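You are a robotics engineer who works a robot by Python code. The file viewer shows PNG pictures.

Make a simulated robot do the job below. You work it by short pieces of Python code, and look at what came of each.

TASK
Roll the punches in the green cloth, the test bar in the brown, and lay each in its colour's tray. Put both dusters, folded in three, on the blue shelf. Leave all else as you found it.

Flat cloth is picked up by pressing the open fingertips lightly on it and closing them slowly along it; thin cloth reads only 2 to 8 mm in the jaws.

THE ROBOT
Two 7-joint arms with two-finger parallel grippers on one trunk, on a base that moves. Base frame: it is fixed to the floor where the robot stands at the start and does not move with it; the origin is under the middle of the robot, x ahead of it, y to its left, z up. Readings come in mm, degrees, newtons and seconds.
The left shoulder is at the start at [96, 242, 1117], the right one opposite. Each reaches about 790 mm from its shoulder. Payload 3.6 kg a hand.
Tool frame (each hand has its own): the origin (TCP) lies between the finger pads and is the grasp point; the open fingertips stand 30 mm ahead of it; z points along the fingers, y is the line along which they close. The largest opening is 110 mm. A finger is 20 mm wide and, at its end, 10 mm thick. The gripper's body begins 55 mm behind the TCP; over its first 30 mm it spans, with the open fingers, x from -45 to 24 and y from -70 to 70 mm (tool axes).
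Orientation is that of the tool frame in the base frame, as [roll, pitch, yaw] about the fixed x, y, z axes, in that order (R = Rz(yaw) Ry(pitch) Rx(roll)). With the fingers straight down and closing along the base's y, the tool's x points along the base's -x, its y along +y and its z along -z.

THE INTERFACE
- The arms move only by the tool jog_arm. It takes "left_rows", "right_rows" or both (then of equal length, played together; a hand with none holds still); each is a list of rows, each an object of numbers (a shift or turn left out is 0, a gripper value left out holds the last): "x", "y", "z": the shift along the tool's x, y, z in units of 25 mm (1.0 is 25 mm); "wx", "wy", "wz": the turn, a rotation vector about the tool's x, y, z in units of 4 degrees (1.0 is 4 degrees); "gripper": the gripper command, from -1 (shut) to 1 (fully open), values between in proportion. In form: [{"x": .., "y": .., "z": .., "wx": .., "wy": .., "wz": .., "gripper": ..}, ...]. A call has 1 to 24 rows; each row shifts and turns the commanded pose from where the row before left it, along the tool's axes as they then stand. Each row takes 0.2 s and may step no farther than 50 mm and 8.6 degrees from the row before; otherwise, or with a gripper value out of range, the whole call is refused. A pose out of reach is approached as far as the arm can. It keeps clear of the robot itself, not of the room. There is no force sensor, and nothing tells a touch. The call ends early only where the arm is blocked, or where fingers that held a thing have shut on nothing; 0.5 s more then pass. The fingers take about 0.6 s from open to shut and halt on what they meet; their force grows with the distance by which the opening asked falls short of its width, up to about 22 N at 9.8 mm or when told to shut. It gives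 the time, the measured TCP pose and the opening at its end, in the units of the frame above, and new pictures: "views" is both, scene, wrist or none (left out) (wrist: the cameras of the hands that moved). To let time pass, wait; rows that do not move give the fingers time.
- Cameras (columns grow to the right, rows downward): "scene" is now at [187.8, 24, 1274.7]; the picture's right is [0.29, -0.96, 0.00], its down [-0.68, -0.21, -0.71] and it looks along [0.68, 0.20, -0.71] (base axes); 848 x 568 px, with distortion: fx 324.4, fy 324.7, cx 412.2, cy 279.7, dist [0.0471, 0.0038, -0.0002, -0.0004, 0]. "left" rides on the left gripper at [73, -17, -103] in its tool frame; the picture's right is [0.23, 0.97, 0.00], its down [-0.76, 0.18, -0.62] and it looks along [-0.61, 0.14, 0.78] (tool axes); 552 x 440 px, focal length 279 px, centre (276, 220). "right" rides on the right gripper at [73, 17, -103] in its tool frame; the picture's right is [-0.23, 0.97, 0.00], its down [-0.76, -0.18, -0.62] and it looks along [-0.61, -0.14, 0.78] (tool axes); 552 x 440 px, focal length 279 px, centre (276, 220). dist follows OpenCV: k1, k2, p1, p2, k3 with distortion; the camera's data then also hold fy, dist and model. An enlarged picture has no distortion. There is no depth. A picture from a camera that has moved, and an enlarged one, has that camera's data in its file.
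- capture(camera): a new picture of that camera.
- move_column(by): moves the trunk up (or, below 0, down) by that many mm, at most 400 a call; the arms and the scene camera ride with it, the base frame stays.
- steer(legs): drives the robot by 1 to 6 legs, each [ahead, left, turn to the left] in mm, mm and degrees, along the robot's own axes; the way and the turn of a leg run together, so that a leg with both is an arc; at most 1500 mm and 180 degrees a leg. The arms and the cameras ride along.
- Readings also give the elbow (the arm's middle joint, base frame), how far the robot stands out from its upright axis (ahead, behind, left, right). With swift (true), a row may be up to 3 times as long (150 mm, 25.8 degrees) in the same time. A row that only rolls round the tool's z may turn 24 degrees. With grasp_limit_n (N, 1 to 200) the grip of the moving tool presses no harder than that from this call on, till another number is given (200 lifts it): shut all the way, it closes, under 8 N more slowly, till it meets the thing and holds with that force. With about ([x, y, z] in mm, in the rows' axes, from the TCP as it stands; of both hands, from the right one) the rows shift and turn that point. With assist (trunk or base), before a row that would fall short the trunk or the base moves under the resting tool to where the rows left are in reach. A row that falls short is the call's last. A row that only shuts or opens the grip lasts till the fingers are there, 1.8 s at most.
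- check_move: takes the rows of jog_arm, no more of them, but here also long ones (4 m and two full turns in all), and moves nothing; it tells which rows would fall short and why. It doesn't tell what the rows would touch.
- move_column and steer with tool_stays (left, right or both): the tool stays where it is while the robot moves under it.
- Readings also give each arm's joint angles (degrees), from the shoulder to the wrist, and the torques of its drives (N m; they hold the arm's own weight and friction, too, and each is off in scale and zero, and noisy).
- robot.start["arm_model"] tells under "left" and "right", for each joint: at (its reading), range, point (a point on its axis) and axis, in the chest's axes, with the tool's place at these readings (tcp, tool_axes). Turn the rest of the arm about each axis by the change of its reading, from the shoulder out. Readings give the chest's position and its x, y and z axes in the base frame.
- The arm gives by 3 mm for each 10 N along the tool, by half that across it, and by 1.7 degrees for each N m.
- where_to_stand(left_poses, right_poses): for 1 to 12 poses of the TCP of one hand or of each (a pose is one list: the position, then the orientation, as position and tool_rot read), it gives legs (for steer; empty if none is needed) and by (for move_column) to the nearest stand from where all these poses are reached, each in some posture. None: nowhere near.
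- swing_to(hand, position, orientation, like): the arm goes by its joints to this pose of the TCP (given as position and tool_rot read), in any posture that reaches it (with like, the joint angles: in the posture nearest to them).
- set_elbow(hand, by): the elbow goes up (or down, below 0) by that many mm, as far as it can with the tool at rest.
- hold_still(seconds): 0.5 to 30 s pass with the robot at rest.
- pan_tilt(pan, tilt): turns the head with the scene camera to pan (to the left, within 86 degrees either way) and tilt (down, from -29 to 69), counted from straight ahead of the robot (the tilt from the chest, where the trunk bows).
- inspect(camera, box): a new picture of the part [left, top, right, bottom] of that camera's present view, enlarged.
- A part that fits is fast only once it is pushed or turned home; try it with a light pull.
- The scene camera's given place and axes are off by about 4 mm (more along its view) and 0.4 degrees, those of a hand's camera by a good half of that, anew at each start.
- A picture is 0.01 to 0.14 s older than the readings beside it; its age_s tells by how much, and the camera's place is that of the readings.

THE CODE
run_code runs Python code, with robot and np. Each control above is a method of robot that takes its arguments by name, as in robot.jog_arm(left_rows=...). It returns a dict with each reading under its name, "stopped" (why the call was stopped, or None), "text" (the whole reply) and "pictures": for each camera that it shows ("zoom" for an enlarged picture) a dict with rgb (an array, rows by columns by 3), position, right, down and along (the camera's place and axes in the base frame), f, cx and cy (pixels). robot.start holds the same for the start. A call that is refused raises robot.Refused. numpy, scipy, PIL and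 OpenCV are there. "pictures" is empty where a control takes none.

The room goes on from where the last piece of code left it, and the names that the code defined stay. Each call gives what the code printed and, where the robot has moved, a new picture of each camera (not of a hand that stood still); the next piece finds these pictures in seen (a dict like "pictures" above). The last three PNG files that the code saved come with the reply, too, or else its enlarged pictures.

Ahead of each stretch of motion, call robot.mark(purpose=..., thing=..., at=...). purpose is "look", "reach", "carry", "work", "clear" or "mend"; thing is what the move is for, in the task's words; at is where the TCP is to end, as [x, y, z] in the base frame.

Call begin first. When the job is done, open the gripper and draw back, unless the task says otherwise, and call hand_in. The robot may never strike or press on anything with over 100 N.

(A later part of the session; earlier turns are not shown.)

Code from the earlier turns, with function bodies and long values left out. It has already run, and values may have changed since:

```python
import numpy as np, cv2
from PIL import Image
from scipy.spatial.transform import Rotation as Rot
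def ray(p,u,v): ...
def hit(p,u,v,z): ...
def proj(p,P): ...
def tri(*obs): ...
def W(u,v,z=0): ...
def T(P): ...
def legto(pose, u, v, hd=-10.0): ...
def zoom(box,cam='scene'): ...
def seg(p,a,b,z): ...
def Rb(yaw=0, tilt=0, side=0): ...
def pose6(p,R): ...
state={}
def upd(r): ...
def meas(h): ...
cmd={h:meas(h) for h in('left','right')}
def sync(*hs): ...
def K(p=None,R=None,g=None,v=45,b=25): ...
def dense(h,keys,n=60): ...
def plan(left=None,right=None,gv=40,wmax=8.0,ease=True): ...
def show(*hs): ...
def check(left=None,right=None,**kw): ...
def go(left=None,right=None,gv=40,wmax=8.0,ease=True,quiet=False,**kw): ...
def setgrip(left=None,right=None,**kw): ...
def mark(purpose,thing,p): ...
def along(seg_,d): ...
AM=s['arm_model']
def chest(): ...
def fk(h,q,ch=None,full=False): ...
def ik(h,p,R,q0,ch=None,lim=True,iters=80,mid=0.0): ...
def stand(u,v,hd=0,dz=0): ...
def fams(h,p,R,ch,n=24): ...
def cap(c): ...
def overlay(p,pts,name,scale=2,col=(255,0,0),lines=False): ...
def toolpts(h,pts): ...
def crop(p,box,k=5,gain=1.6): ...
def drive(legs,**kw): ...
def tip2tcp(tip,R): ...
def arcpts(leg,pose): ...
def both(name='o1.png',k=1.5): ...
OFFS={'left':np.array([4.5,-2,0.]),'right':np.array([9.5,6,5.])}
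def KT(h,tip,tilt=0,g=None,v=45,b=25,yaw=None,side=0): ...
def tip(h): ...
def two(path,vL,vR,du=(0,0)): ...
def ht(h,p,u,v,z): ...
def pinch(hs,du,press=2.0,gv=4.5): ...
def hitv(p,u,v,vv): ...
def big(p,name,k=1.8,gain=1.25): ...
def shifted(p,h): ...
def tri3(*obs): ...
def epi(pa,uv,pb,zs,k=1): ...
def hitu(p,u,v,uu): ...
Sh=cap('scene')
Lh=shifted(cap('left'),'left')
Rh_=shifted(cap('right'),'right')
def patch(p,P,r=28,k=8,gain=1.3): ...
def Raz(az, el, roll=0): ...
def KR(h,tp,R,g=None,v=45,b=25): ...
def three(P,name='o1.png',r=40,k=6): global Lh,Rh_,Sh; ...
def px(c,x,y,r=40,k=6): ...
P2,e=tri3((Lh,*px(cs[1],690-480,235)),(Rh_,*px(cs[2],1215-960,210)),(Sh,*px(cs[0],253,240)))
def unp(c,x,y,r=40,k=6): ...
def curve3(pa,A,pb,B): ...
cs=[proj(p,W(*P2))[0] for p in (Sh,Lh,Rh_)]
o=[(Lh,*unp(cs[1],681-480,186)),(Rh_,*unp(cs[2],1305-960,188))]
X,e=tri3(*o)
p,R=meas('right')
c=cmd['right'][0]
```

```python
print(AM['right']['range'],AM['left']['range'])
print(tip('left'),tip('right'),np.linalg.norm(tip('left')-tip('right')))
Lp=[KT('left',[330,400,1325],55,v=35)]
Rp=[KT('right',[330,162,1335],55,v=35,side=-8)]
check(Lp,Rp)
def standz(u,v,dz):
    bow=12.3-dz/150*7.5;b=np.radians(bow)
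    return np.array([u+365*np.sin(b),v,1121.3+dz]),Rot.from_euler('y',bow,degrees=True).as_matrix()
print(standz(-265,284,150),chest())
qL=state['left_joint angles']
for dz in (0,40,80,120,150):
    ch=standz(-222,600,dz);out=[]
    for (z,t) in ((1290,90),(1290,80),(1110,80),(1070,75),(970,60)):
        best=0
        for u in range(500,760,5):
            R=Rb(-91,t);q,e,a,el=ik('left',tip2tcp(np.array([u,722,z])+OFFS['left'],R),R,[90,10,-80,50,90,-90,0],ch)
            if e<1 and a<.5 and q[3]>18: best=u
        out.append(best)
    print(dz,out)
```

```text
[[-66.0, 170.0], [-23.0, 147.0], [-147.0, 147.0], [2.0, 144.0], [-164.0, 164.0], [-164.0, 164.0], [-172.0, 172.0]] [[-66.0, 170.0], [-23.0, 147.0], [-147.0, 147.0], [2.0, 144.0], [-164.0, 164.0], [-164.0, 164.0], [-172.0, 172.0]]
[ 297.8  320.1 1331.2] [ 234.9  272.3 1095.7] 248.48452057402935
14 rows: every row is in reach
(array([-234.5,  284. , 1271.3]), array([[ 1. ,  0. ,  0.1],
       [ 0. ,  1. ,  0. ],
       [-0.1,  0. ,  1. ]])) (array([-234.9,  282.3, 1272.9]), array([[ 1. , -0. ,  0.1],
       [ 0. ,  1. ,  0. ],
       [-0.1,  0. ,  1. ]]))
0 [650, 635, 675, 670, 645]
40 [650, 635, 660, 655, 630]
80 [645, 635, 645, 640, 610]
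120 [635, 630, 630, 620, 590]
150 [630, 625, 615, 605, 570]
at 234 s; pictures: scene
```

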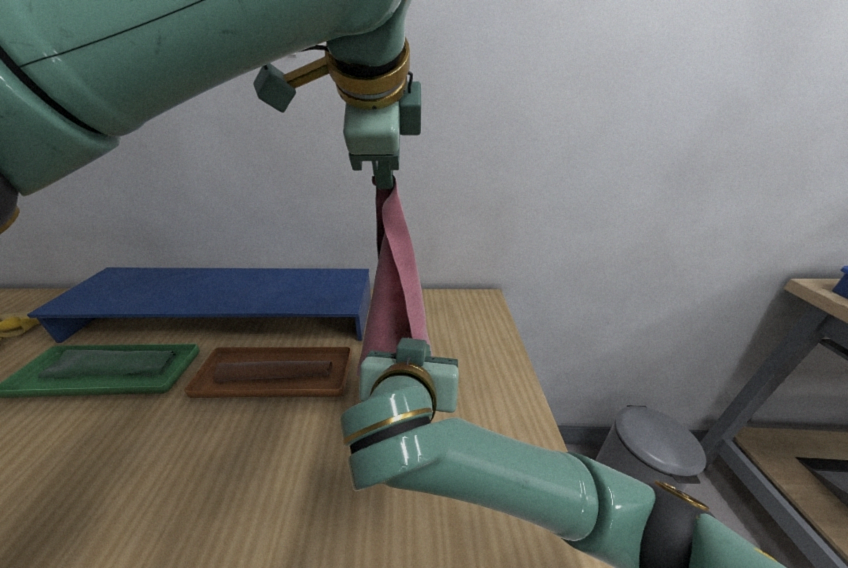

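```python
mark('work','pink duster',[305,162,1352])
go(Lp,Rp)
```

```text
14 rows
left at [ 308.4  397.7 1343.5] off [-1.5 -0.3  1.3] rot err 0.5 w 2.6 q [109.1, 29.1, -74.7, 100.5, 89.5, -109.1, 10.7] elb [  58.6  652.3 1349.9]
right at [ 314.7  171.5 1357.3] off [-0.2  1.1  0.3] rot err 0.4 w 8.5 q [94.8, 17.6, -52.3, 95.6, 87.2, -137.0, 8.8] elb [  89.6  -30.7 1288.9]
at 237 s; pictures: scene, right, left
```

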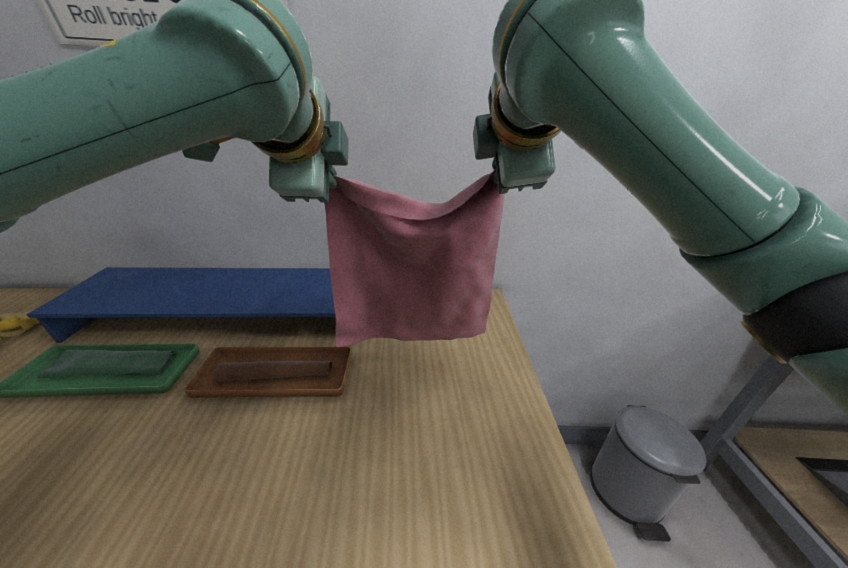

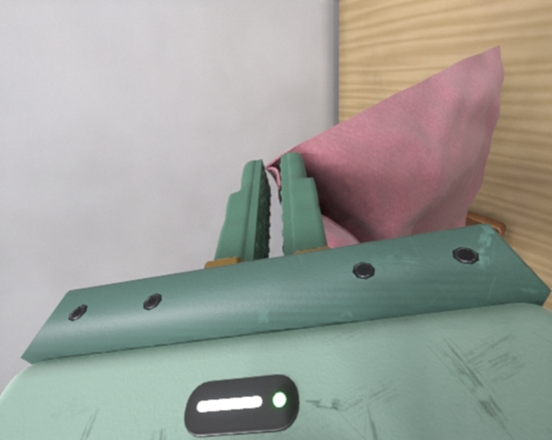

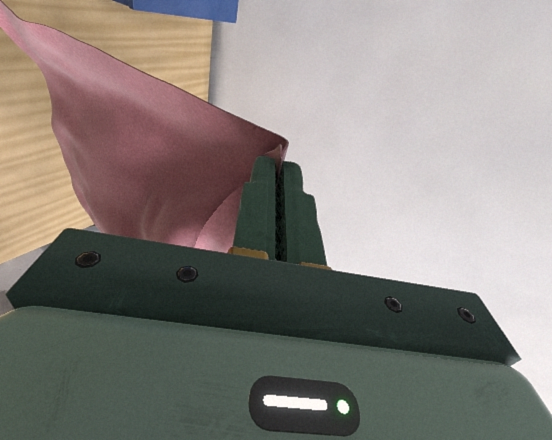

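```python
Sh=cap('scene');Lh=shifted(cap('left'),'left');Rh_=shifted(cap('right'),'right')
Z=zoom([300,150,540,370]);big(Z,'a.png',1.3,1.5);print(Z['rgb'].shape)
big(Lh,'b.png',2,1.1);big(Rh_,'c.png',2,1.1)
```

```text
(572, 848, 3)
at 239 s; pictures: a.png, b.png, c.png
```

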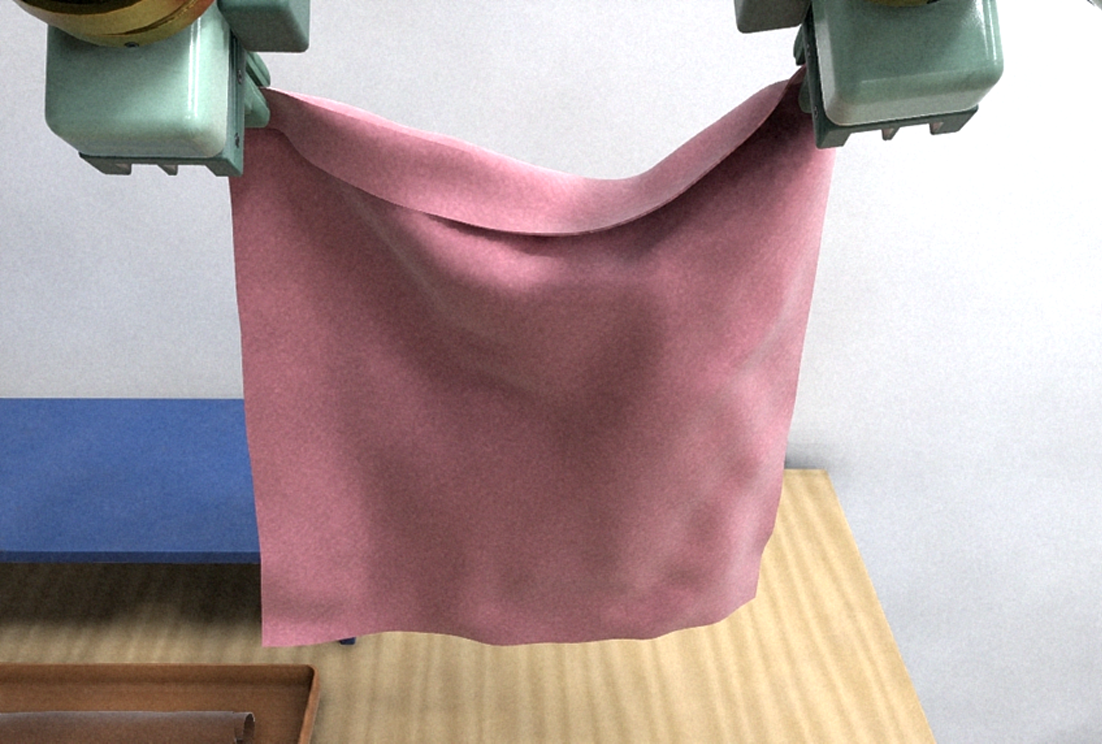

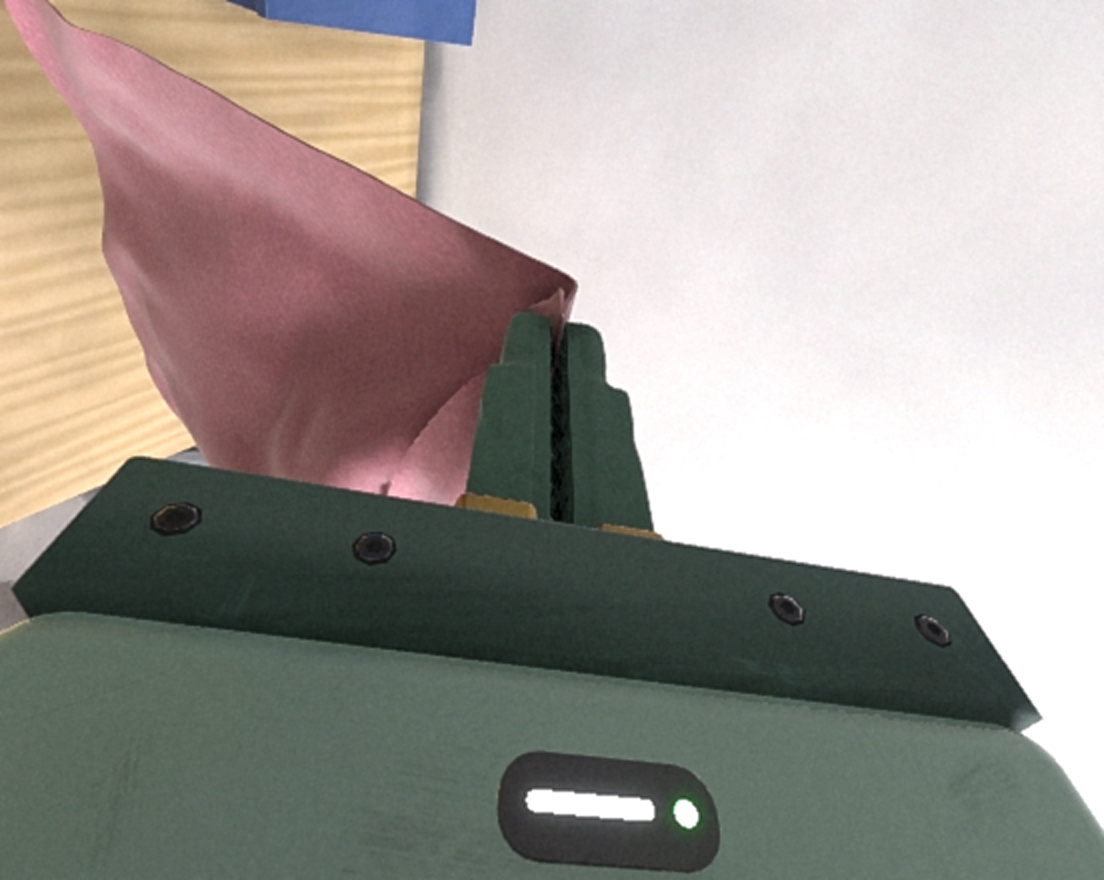

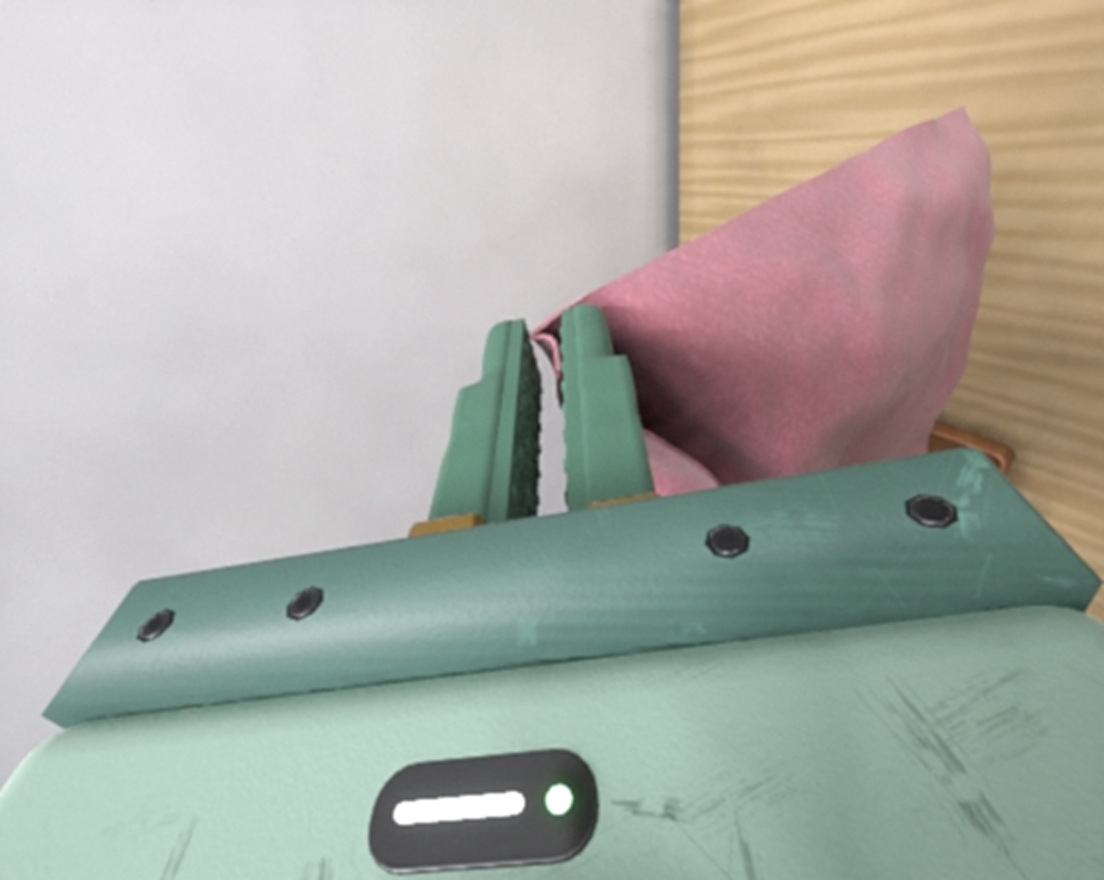

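```python
E=np.array([(262,108),(285,140),(310,165),(350,187),(420,212),(500,230),(560,235),(620,225),(680,190),(740,145),(780,105),(800,80)])/1.3
for uu in (330,310):
    X=np.array([hitu(Z,*e,uu) for e in E]);print(X[[0,6,-1]],np.linalg.norm(np.diff(X,axis=0),axis=1).sum())
BR=tri3((Z,755/1.3,598/1.3),(Rh_,964/2,107/2));print('BR',BR)
for uu in (300,320,340):
    print([hitu(Z,x/1.3,y/1.3,uu) for x,y in ((263,645),(400,632),(510,645),(660,637))])
print(tip('left'),tip('right'))
```

```text
[[ 330.   392.5 1321.8]
 [ 330.   269.1 1266.7]
 [ 330.   173.1 1333.3]] 262.33608277514423
[[ 310.   387.7 1327.3]
 [ 310.   269.7 1274.7]
 [ 310.   177.9 1338.3]] 250.82015589390167
BR (array([ 382.4,  147.7, 1016.5]), array([0.7, 0.7]))
[array([ 300. ,  419.9, 1053.7]), array([ 300. ,  348.4, 1062.9]), array([ 300. ,  292. , 1054.2]), array([ 300. ,  214.9, 1060. ])]
[array([ 320. ,  426.3, 1035.2]), array([ 320. ,  351.5, 1044.8]), array([ 320. ,  292.5, 1035.7]), array([ 320. ,  211.8, 1041.7])]
[array([ 340. ,  432.7, 1016.6]), array([ 340. ,  354.6, 1026.7]), array([ 340. ,  292.9, 1017.1]), array([ 340. ,  208.6, 1023.4])]
[ 328.6  399.7 1326.5] [ 329.7  163.  1335.2]
at 239 s; pictures: none, as the robot has not moved
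```

```python
mark('carry','pink duster',[350,620,1345])
r=upd(robot.move_column(by=-150,tool_stays='both'));print(r['text'][:300]);sync()
show('left','right');print(chest())
if not r['stopped']:
    drive([legto(state['robot x, y, heading'],-224,620,-10)])
    show('left','right');print(tip('left'),tip('right'),chest())
```

```text
clock: 242.2
left_position: [788.1, 341.7, 1344.4]
left_tool_rot: [124.6, -0.8, 79.3]
left_gripper_width: 2.6
left_joint angles: [133.3, 22.9, -68.0, 85.8, 109.7, -123.4, 8.4]
left_joint torques: [13.52, 0.36, 5.98, -0.7, -0.43, 0.02, 0.1]
left_elbow: [601.0, 601.9, 1283.9]
right_position: [755.3, 1
left at [ 307.8  397.4 1344.4] off [0. 0. 0.] rot err 0.0 w 2.6 q [133.3, 22.9, -68.0, 85.8, 109.7, -123.4, 8.4] elb [  78.3  621.2 1283.9]
right at [ 314.3  171.4 1357.9] off [0. 0. 0.] rot err 0.0 w 8.5 q [124.1, 12.5, -50.1, 79.9, 108.3, -150.3, 13.3] elb [ 110.6   -4.6 1253.9]
(array([-189.1,  282.5, 1124.6]), array([[ 1. , -0. ,  0.2],
       [ 0. ,  1. ,  0. ],
       [-0.2,  0. ,  1. ]]))
robot [-220.8  619.9] hd -0.4 None 244.8
left at [ 351.5  732.1 1343.8] off [0. 0. 0.] rot err 0.0 w 2.6 q [133.2, 23.0, -68.0, 85.9, 109.6, -123.4, 8.3] elb [ 122.6  957.2 1283.9]
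right at [ 355.8  505.3 1357. ] off [0. 0. 0.] rot err 0.0 w 8.5 q [123.9, 12.6, -50.0, 80.1, 108.2, -150.2, 13.3] elb [ 149.7  330.2 1253.1]
[ 371.7  733.9 1326.7] [ 370.8  496.6 1335. ] (array([-147.1,  620.6, 1124.5]), array([[ 1. ,  0. ,  0.2],
       [-0. ,  1. , -0. ],
       [-0.2, -0. ,  1. ]]))
at 245 s; pictures: scene, right, left
```

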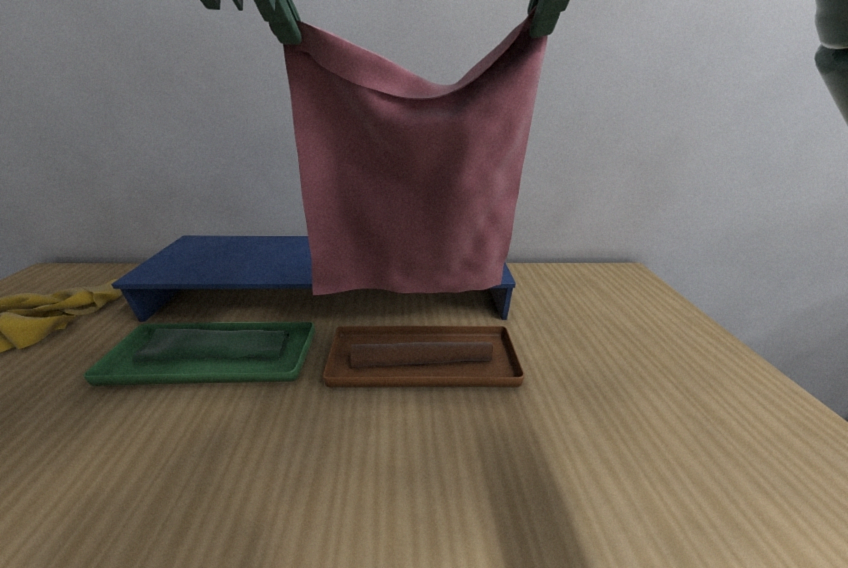

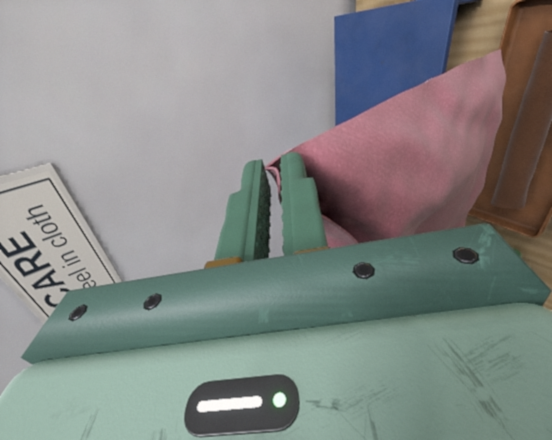

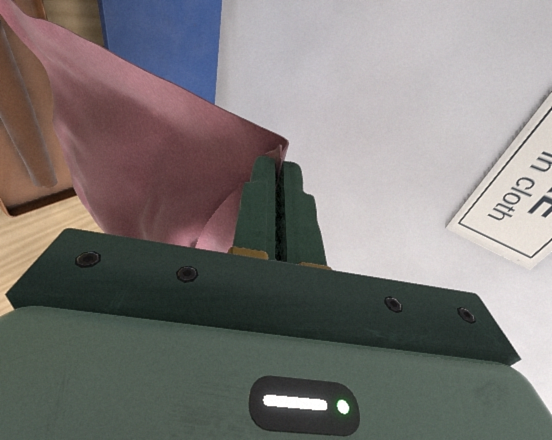

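```python
vL,vR=752,480
for u,t in ((640,88),(650,92),(635,85)):
    Lp=[KT('left',[u,vL,1300],t,v=35)]
    Rp=[KT('right',[u,vR,1305],t,v=35,side=-4)]
    check(Lp,Rp)
S=cap('scene')
print([T(hit(S,x,y,957.5)) for x,y in ((114,284),(514,283),(183,236))])
```

```text
9 rows: every row is in reach
9 rows: right hand would fall short: row 9 (row 9: the arm is stretched; short by 4.0 mm and 0.0 degrees; no clear posture reaches the last pose from here; it does with the base 100.0 mm ahead and 0.0 to the left; with assist the robot looks for a place from which the rows are in reach)
9 rows: every row is in reach
[array([ 503.5, 1169.2,  957.5]), array([502.9, 419.9, 957.5]), array([ 717.5, 1171.3,  957.5])]
at 246 s; pictures: scene
```

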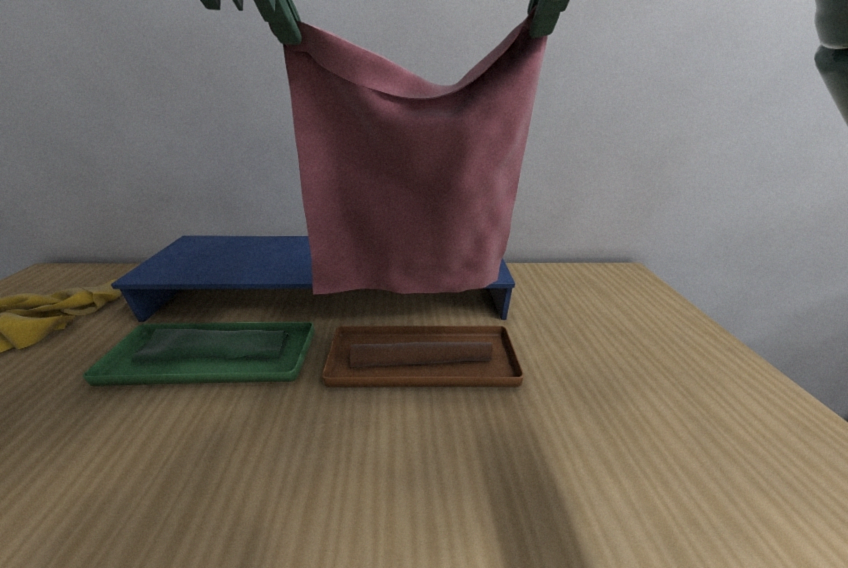

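```python
Lp=[KT('left',[640,vL,1298],88,v=26)]
Rp=[KT('right',[640,vR,1303],88,v=26,side=-4)]
mark('carry','pink duster',[610,616,1300])
go(Lp,Rp)
Sh=cap('scene');Z=zoom([280,40,550,310]);big(Z,'a.png',1.4,1.6)
```

```text
12 rows
left at [ 614.1  749.4 1299.3] off [-0.4 -0.6  0.3] rot err 0.3 w 2.6 q [115.7, 4.9, -71.1, 33.9, 38.8, -44.0, -31.5] elb [ 175.6  858.5 1202.1]
right at [ 618.7  485.5 1309.6] off [-0.8 -0.6  0.6] rot err 0.3 w 8.9 q [116.4, -2.4, -57.8, 20.4, 33.6, -38.6, -46.5] elb [ 167.5  413.5 1211.1]
at 250 s; pictures: scene, right, left, a.png
```

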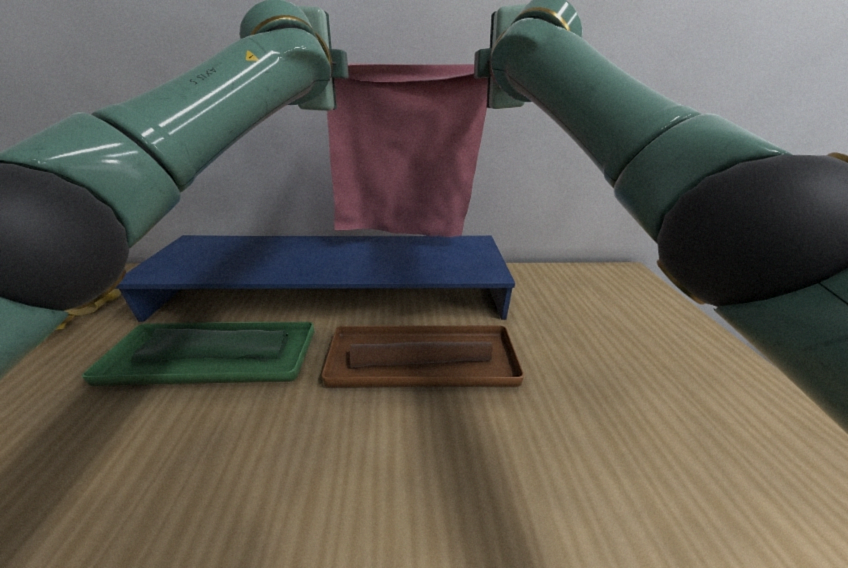

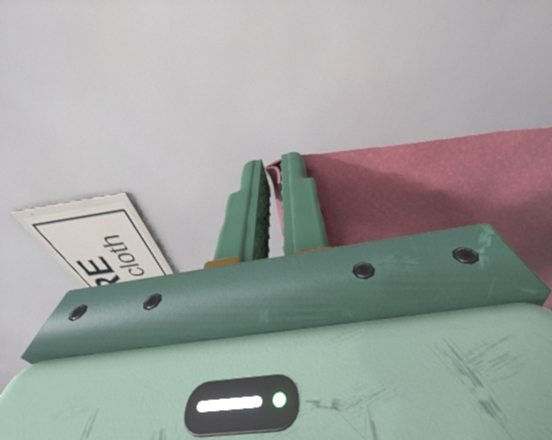

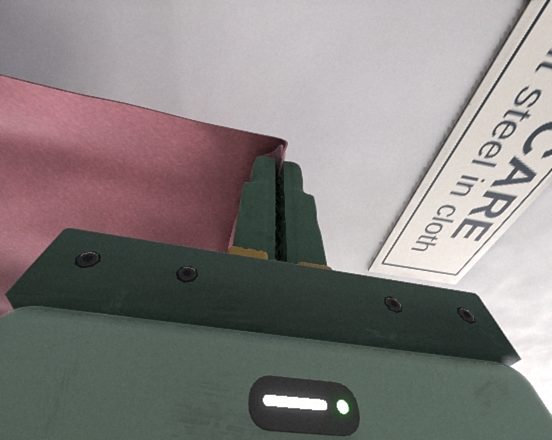

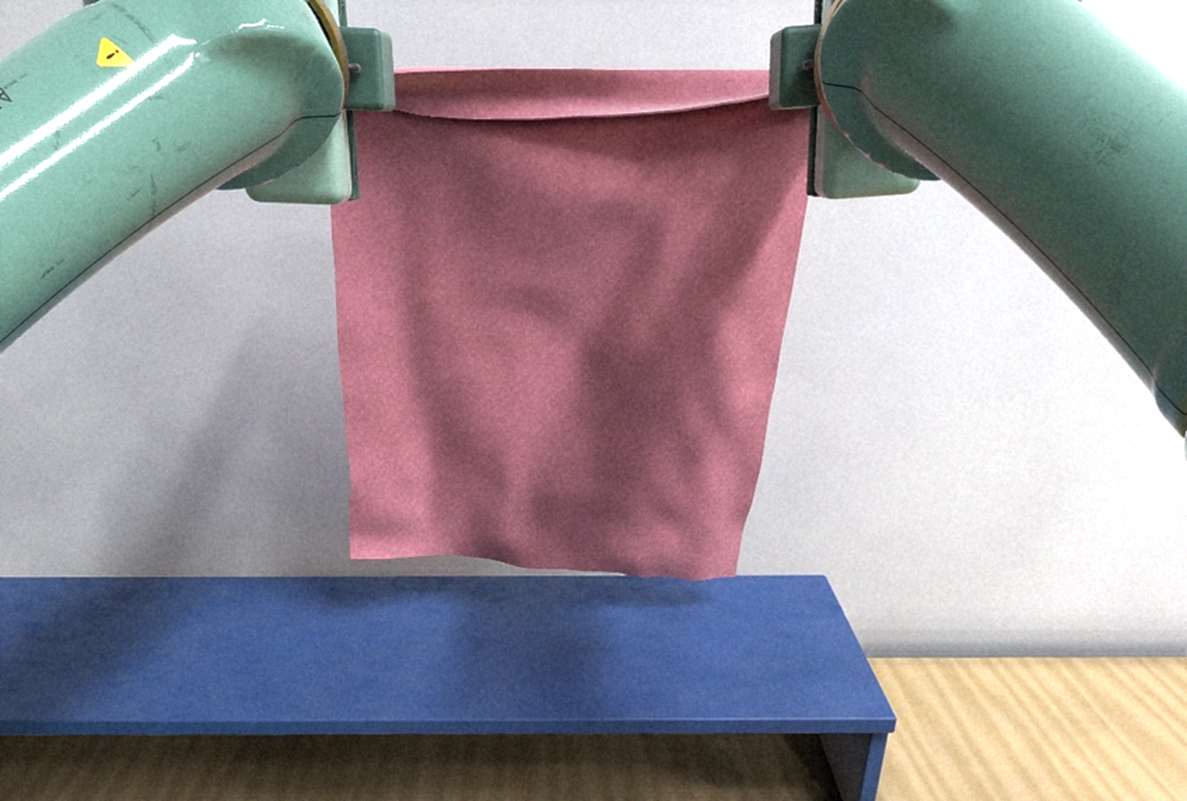

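```python
Z=zoom([280,40,550,310]);big(Z,'a.png',1.4,1.6)
for uu in (630,650,670):
    print(uu,[hitu(Z,x/1.4,y/1.4,uu) for x,y in ((350,558),(450,555),(570,569),(700,580),(736,576))])
print([hitu(Z,x/1.4,y/1.4,640) for x,y in ((400,70),(570,68),(760,70),(520,120))])
print([T(hit(Z,x/1.4,y/1.4,957.5)) for x,y in ((894,718),(826,575),(400,722),(660,597),(380,590))])
Lh=shifted(cap('left'),'left');Rh_=shifted(cap('right'),'right')
def edge3(pa,A,pb,B):
    B=np.array(B,float);t=np.linspace(0,len(B)-1,400);Bd=np.stack([np.interp(t,range(len(B)),B[:,i]) for i in (0,1)],1)
    for a in A:
        best=min(((tri((pa,*a),(pb,*b))) for b in Bd),key=lambda r:r[1][0])
        print(a,T(best[0]),np.round(best[1],1))
edge3(Lh,[(280,140),(200,118),(100,95),(2,75)],Z,np.array([(328,60),(331,200),(338,330),(346,420),(350,558)])/1.4)
edge3(Rh_,[(310,154),(400,142),(480,134),(550,127)],Z,np.array([(820,70),(806,200),(785,330),(765,450),(736,576)])/1.4)
```

```text
630 [array([ 630. ,  783.6, 1012.8]), array([ 630.,  712., 1015.]), array([ 630. ,  626.4, 1004. ]), array([630. , 532.1, 995.1]), array([630. , 506.2, 998.2])]
650 [array([ 650. ,  788.7, 1004.2]), array([ 650. ,  714.8, 1006.4]), array([650. , 626.6, 995. ]), array([650. , 529.5, 985.8]), array([650. , 502.8, 989. ])]
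670 [array([670. , 793.7, 995.5]), array([670. , 717.7, 997.8]), array([670. , 626.8, 986. ]), array([670. , 526.8, 976.6]), array([670. , 499.3, 979.9])]
[array([ 640. ,  720.1, 1305.8]), array([ 640. ,  624. , 1306.7]), array([ 640. ,  516.4, 1305.8]), array([ 640. ,  653.2, 1281.5])]
[array([502.7, 419.4, 957.5]), array([720.7, 416.4, 957.5]), array([499.6, 733.4, 957.5]), array([679.9, 556.2, 957.5]), array([693.8, 779.2, 957.5])]
(280, 140) [ 655.   764.7 1298.4] [0.1 0.1]
(200, 118) [ 650.6  768.7 1255.1] [0.2 0.2]
(100, 95) [ 644.2  771.4 1209.5] [0.1 0.1]
(2, 75) [ 637.9  772.9 1171.6] [0.1 0.1]
(310, 154) [ 655.9  479.2 1282.2] [0.2 0.2]
(400, 142) [ 653.3  480.2 1232.3] [0. 0.]
(480, 134) [ 652.3  483.1 1189.1] [0.1 0.1]
(550, 127) [ 651.3  485.6 1152.6] [0.1 0.1]
at 252 s; pictures: a.png
```

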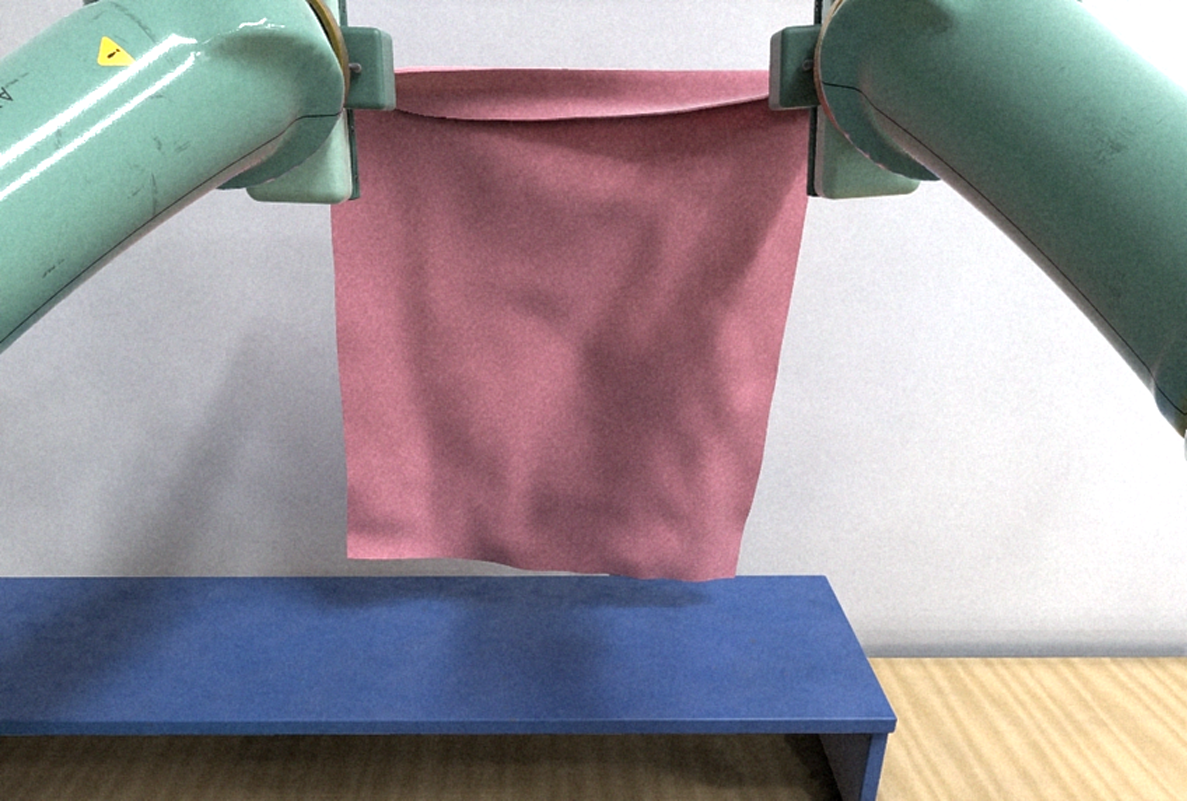

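```python
import time
def simstrip(path,Lh_=315,Lg=28,mu=0.6,mus=0.6,N=21,th=3.0,dt=1e-3,snap=True):
    # path rows: (time,u,h,tilt); node 0 = free end; last node = fingertips
    path=np.array(path,float);l=Lh_/N;g=9810.;B=g*Lg**3
    x=np.stack([np.full(N+2,path[0,1]+10),path[0,2]-l*(N-np.arange(N+2))+6],1);v=np.zeros_like(x)
    w=np.ones(N+2);w[-2:]=0;w[0]=2
    I,J=np.meshgrid(np.arange(N+1),np.arange(N),indexing='ij');ok=(np.abs(I-J-.5)>2)
    out=[];k=0;t=-0.6
    while t<path[-1,0]:
        t+=dt;hu,hh,ti=[np.interp(t,path[:,0],path[:,i]) for i in (1,2,3)];ti=np.radians(ti*min(1,(t+.6)/.3))
        e=np.diff(x,axis=0);n=np.linalg.norm(e,axis=1);tt=e/n[:,None];nn=np.stack([-tt[:,1],tt[:,0]],1)/n[:,None]
        a=np.arctan2(tt[:-1,0]*tt[1:,1]-tt[:-1,1]*tt[1:,0],(tt[:-1]*tt[1:]).sum(1))*B/l
        F=np.zeros_like(x);F[:-2]-=a[:,None]*nn[:-1];F[1:-1]+=a[:,None]*(nn[:-1]+nn[1:]);F[2:]-=a[:,None]*nn[1:]
        v+=dt*(F/l*w[:,None]+[0,-g]);v*=1-dt*(4 if t>0 else 30)
        v[1:-1]+=0.03*(v[2:]+v[:-2]-2*v[1:-1])
        p=x+v*dt;p[-2]=[hu,hh];p[-1]=p[-2]-l*np.array([np.sin(ti),-np.cos(ti)])
        for it in range(6):
            for s in (0,1):
                i=np.arange(s,N,2);d=p[i+1]-p[i];dn=np.linalg.norm(d,axis=1);c=((dn-l)/dn/(w[i]+w[i+1]))[:,None]*d
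                p[i]+=c*w[i,None];p[i+1]-=c*w[i+1,None]
        A=p[:N];E=p[1:N+1]-A;D=p[:N+1,None]-A[None];s=np.clip((D*E).sum(2)/l**2,0,1);Q=D-s[...,None]*E;dd=np.linalg.norm(Q,axis=2)+1e3*~ok
        j=dd.argmin(1)
        for i in np.where(dd[np.arange(N+1),j]<th)[0]:
            jj=j[i];ss=s[i,jj];q=p[i]-(1-ss)*p[jj]-ss*p[jj+1];dq=np.linalg.norm(q)
            if dq>=th: continue
            nr=q/dq;pen=th-dq;rel=(p[i]-x[i])-(1-ss)*(p[jj]-x[jj])-ss*(p[jj+1]-x[jj+1]);tg=rel-nr*(rel@nr);tn=np.linalg.norm(tg)+1e-12
            c=(nr*pen-tg*min(1,mus*pen/tn))/(w[i]+w[jj]*(1-ss)**2+w[jj+1]*ss**2+1e-9)
            p[i]+=c*w[i];p[jj]-=c*w[jj]*(1-ss);p[jj+1]-=c*w[jj+1]*ss
        pen=np.clip(-p[:,1],0,None);du=p[:,0]-x[:,0];p[:,0]-=np.sign(du)*np.minimum(np.abs(du),mu*pen);p[:,1]+=pen
        v=(p-x)/dt;x=p
        if k<len(path) and t>=path[k,0]-1e-9: out.append(x[:-1].copy());k+=1
    return out
def timed(pts,sp=110):
    t=0;o=[]
    for i,p in enumerate(pts):
        if i: t+=max(np.hypot(p[0]-pts[i-1][0],p[1]-pts[i-1][1])/sp,0.25)
        o.append((t,*p))
    return o
def drawsim(outs,name='a.png'):
    ims=[]
    for lab,out in outs:
        im=np.full((500,420,3),255,np.uint8);f=lambda q:(int((q[0]-450)*1.5),int(490-q[1]*1.5))
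        cv2.line(im,f((503,0)),f((723,0)),(0,0,255),1)
        for k,x in enumerate(out):
            col=(255,0,0) if k==len(out)-1 else tuple(int(c) for c in cv2.applyColorMap(np.uint8([[k*255//len(out)]]),cv2.COLORMAP_WINTER)[0,0])
            cv2.polylines(im,[np.array([f(q) for q in x])],False,col,2 if k==len(out)-1 else 1,cv2.LINE_AA)
        cv2.putText(im,lab,(5,15),0,.5,(0,0,0));ims.append(im)
    Image.fromarray(np.hstack(ims)).save(name)
def summ(x):
    n=len(x);i=np.argmin(x[:int(n*.6),0]);j=i+np.argmax(x[i:,0])
    return 'end %.0f near %.0f far %.0f tip %.0f hmax %.0f'%(x[0,0],x[i,0],x[j,0],x[-1,0],x[:,1].max())
pts=[(660,320,98),(620,298,92),(560,260,85),(500,195,75),(500,170,70),(570,160,72),(650,130,76),(660,90,76),(630,65,72),(580,45,65),(545,14,58),(545,14,58)]
t0=time.time();outs=[]
for Lg in (18,26,34):
    o=simstrip(timed(pts),Lg=Lg);outs.append(('Lg%d'%Lg,o));print(Lg,summ(o[-1]),time.time()-t0)
drawsim(outs)
```

```text
18 end 665 near 545 far 632 tip 545 hmax 18 2.1016035079956055
26 end 667 near 547 far 631 tip 545 hmax 26 4.055543661117554
34 end 668 near 537 far 622 tip 545 hmax 31 6.027620553970337
at 252 s; pictures: a.png
```

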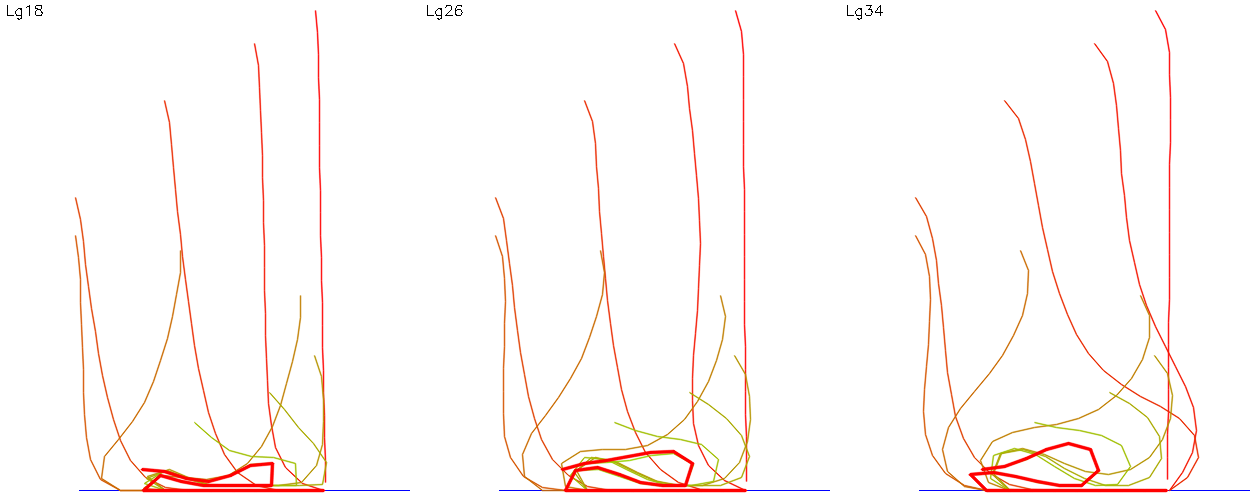

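```python
pts=[(658,323,97),(620,312,94),(575,292,90),(530,258,84),(495,212,78),(495,212,78)]
outs=[]
for Lg,mu in ((20,.6),(28,.4),(34,.8)):
    o=simstrip(timed(pts),Lh_=322,Lg=Lg,mu=mu);outs.append(('Lg%d'%Lg,o));print(Lg,[round(x[0,0]) for x in o])
drawsim(outs)
ZS=957.5
def zpath(pts,vL,vR,dL=(0,-27),v=22,b=20,side=-3):
    L=[];Rr=[]
    for p in pts:
        u,h,t=p[:3];d=p[3] if len(p)>3 else dL
        L.append(KT('left',[u+d[0],vL,ZS+h+d[1]],t,v=v,b=b));Rr.append(KT('right',[u,vR,ZS+h],t,v=v,b=b,side=side))
    return L,Rr
vL,vR=751,481
check(*zpath(pts[:-1],vL,vR))
```

```text
20 [665, 665, 659, 652, 652, 652]
28 [666, 665, 659, 653, 653, 653]
34 [666, 667, 667, 647, 647, 647]
12 rows: every row is in reach
at 252 s; pictures: scene, a.png
```

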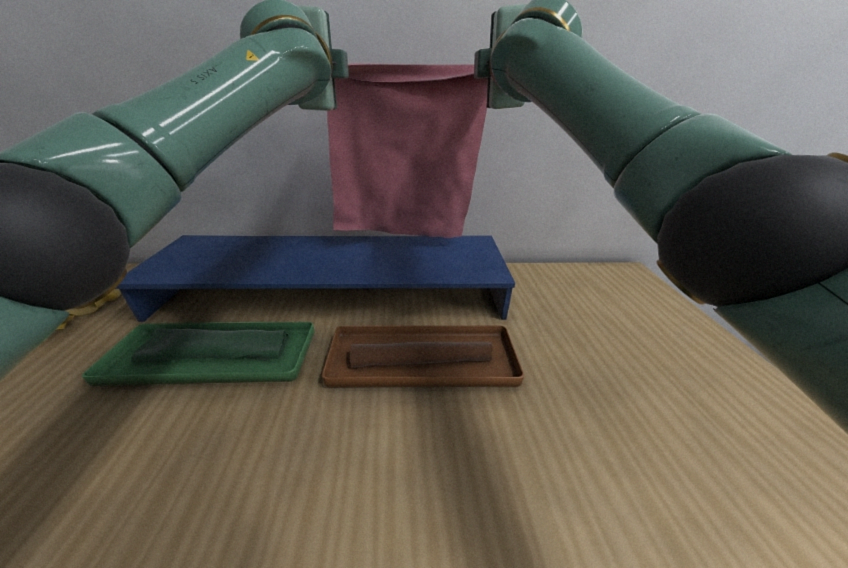

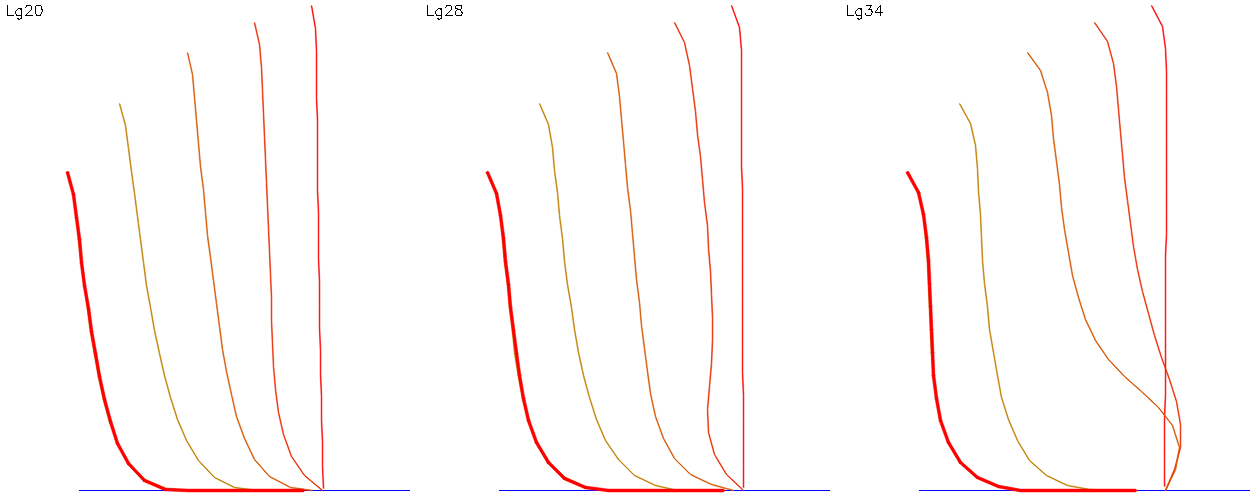

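```python
mark('work','pink duster',[570,616,1250])
go(*zpath([(658,325,97),(622,313,94),(598,303,92)],vL,vR,v=16,b=8))
Z=zoom([300,150,520,300]);big(Z,'a.png',1.4,1.6)
```

```text
8 rows
left at [ 571.9  748.5 1233.1] off [-0.6 -0.5  0.6] rot err 0.1 w 2.5 q [104.2, 19.1, -71.9, 67.8, 23.5, -58.6, -7.6] elb [ 177.3  935.2 1141. ]
right at [ 577.4  486.1 1264.7] off [-0.2 -0.9  0.2] rot err 0.2 w 2.1 q [102.8, 14.3, -60.7, 61.8, 23.0, -56.5, -20.5] elb [ 178.4  324.  1138.1]
at 254 s; pictures: scene, right, left, a.png
```

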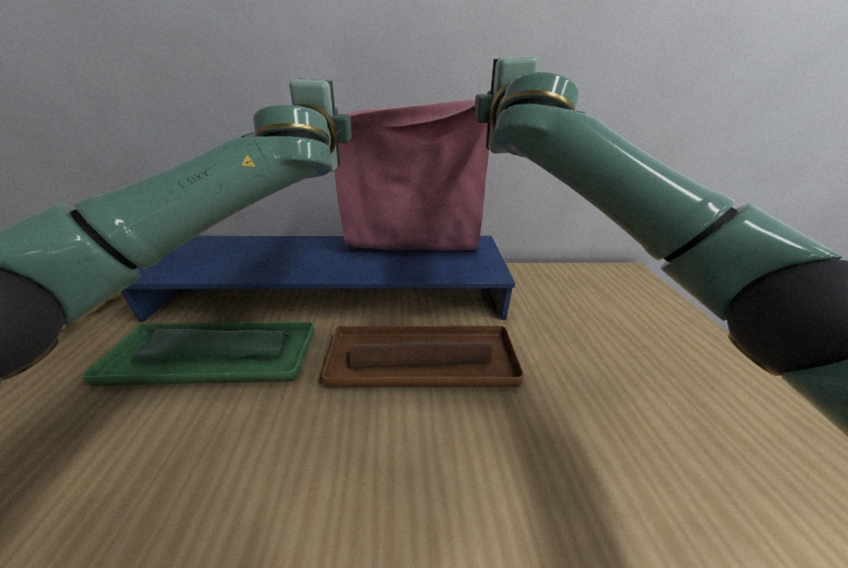

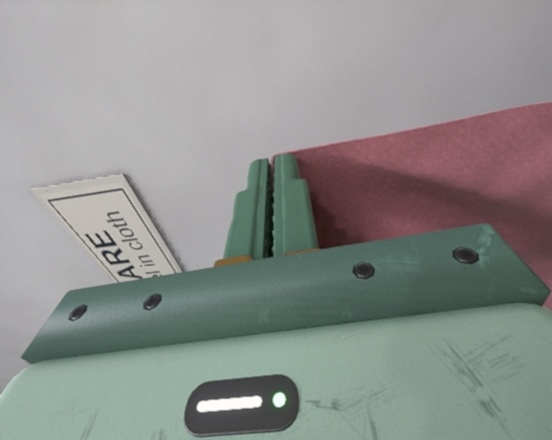

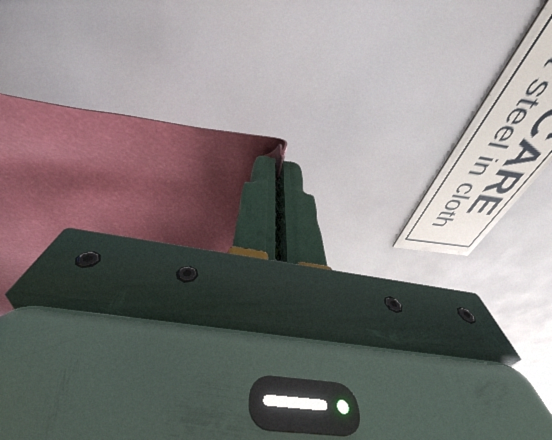

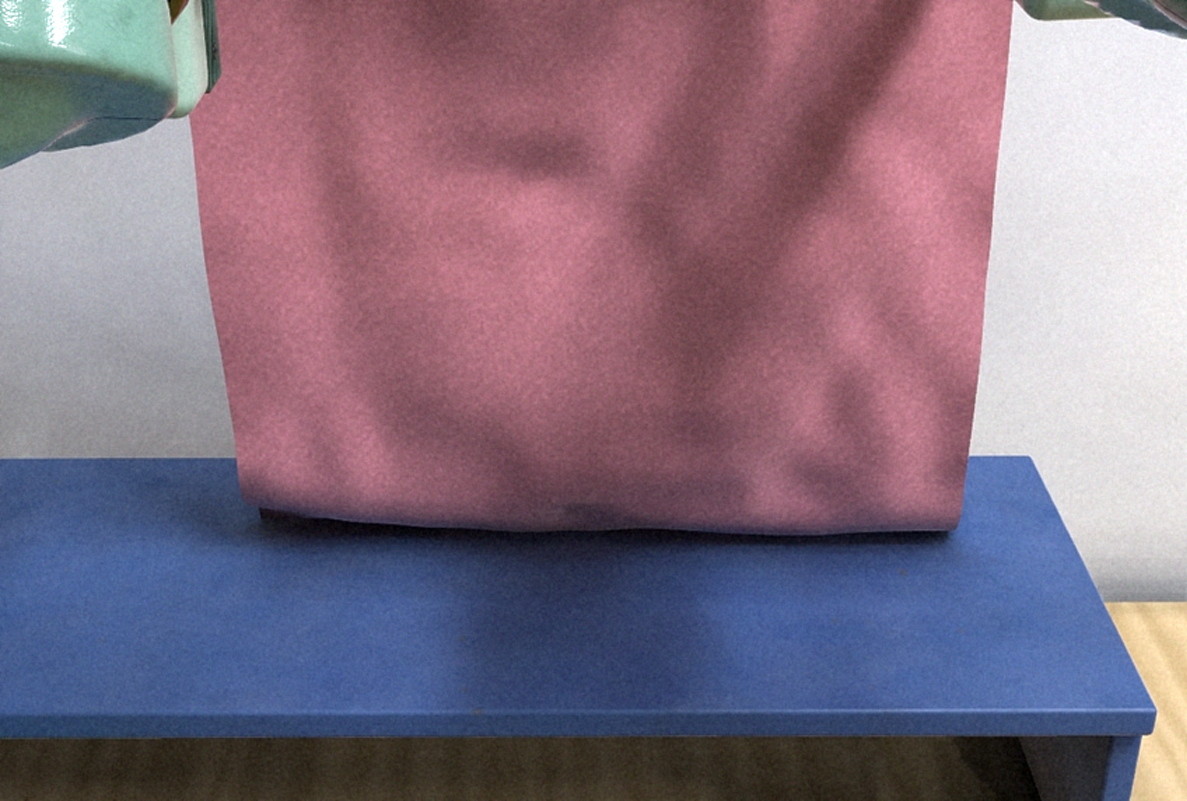

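```python
print([T(hit(Z,x/1.4,y/1.4,959)) for x,y in ((262,517),(500,533),(950,533),(1155,709),(500,710))])
mark('work','pink duster',[470,616,1165])
go(*zpath([(565,286,88),(530,258,82),(497,212,74)],vL,vR,v=20,b=10,dL=(0,-28)))
Z=zoom([300,150,520,300]);big(Z,'a.png',1.4,1.6)
```

```text
[array([655.7, 763.8, 959. ]), array([640. , 660.1, 959. ]), array([639. , 468.6, 959. ]), array([500.4, 419. , 959. ]), array([500.9, 653.8, 959. ])]
8 rows
left at [ 472.   749.  1150.8] off [-0.7 -0.   1. ] rot err 0.3 w 2.5 q [97.6, 29.7, -68.7, 98.1, 48.3, -89.5, -0.3] elb [ 158.2  990.8 1108.8]
right at [ 477.4  487.1 1183.3] off [-0.3 -0.3  0.5] rot err 0.1 w 2.1 q [92.1, 22.5, -54.0, 93.7, 46.7, -95.5, -11.5] elb [ 166.   278.3 1086. ]
at 256 s; pictures: scene, right, left, a.png
```

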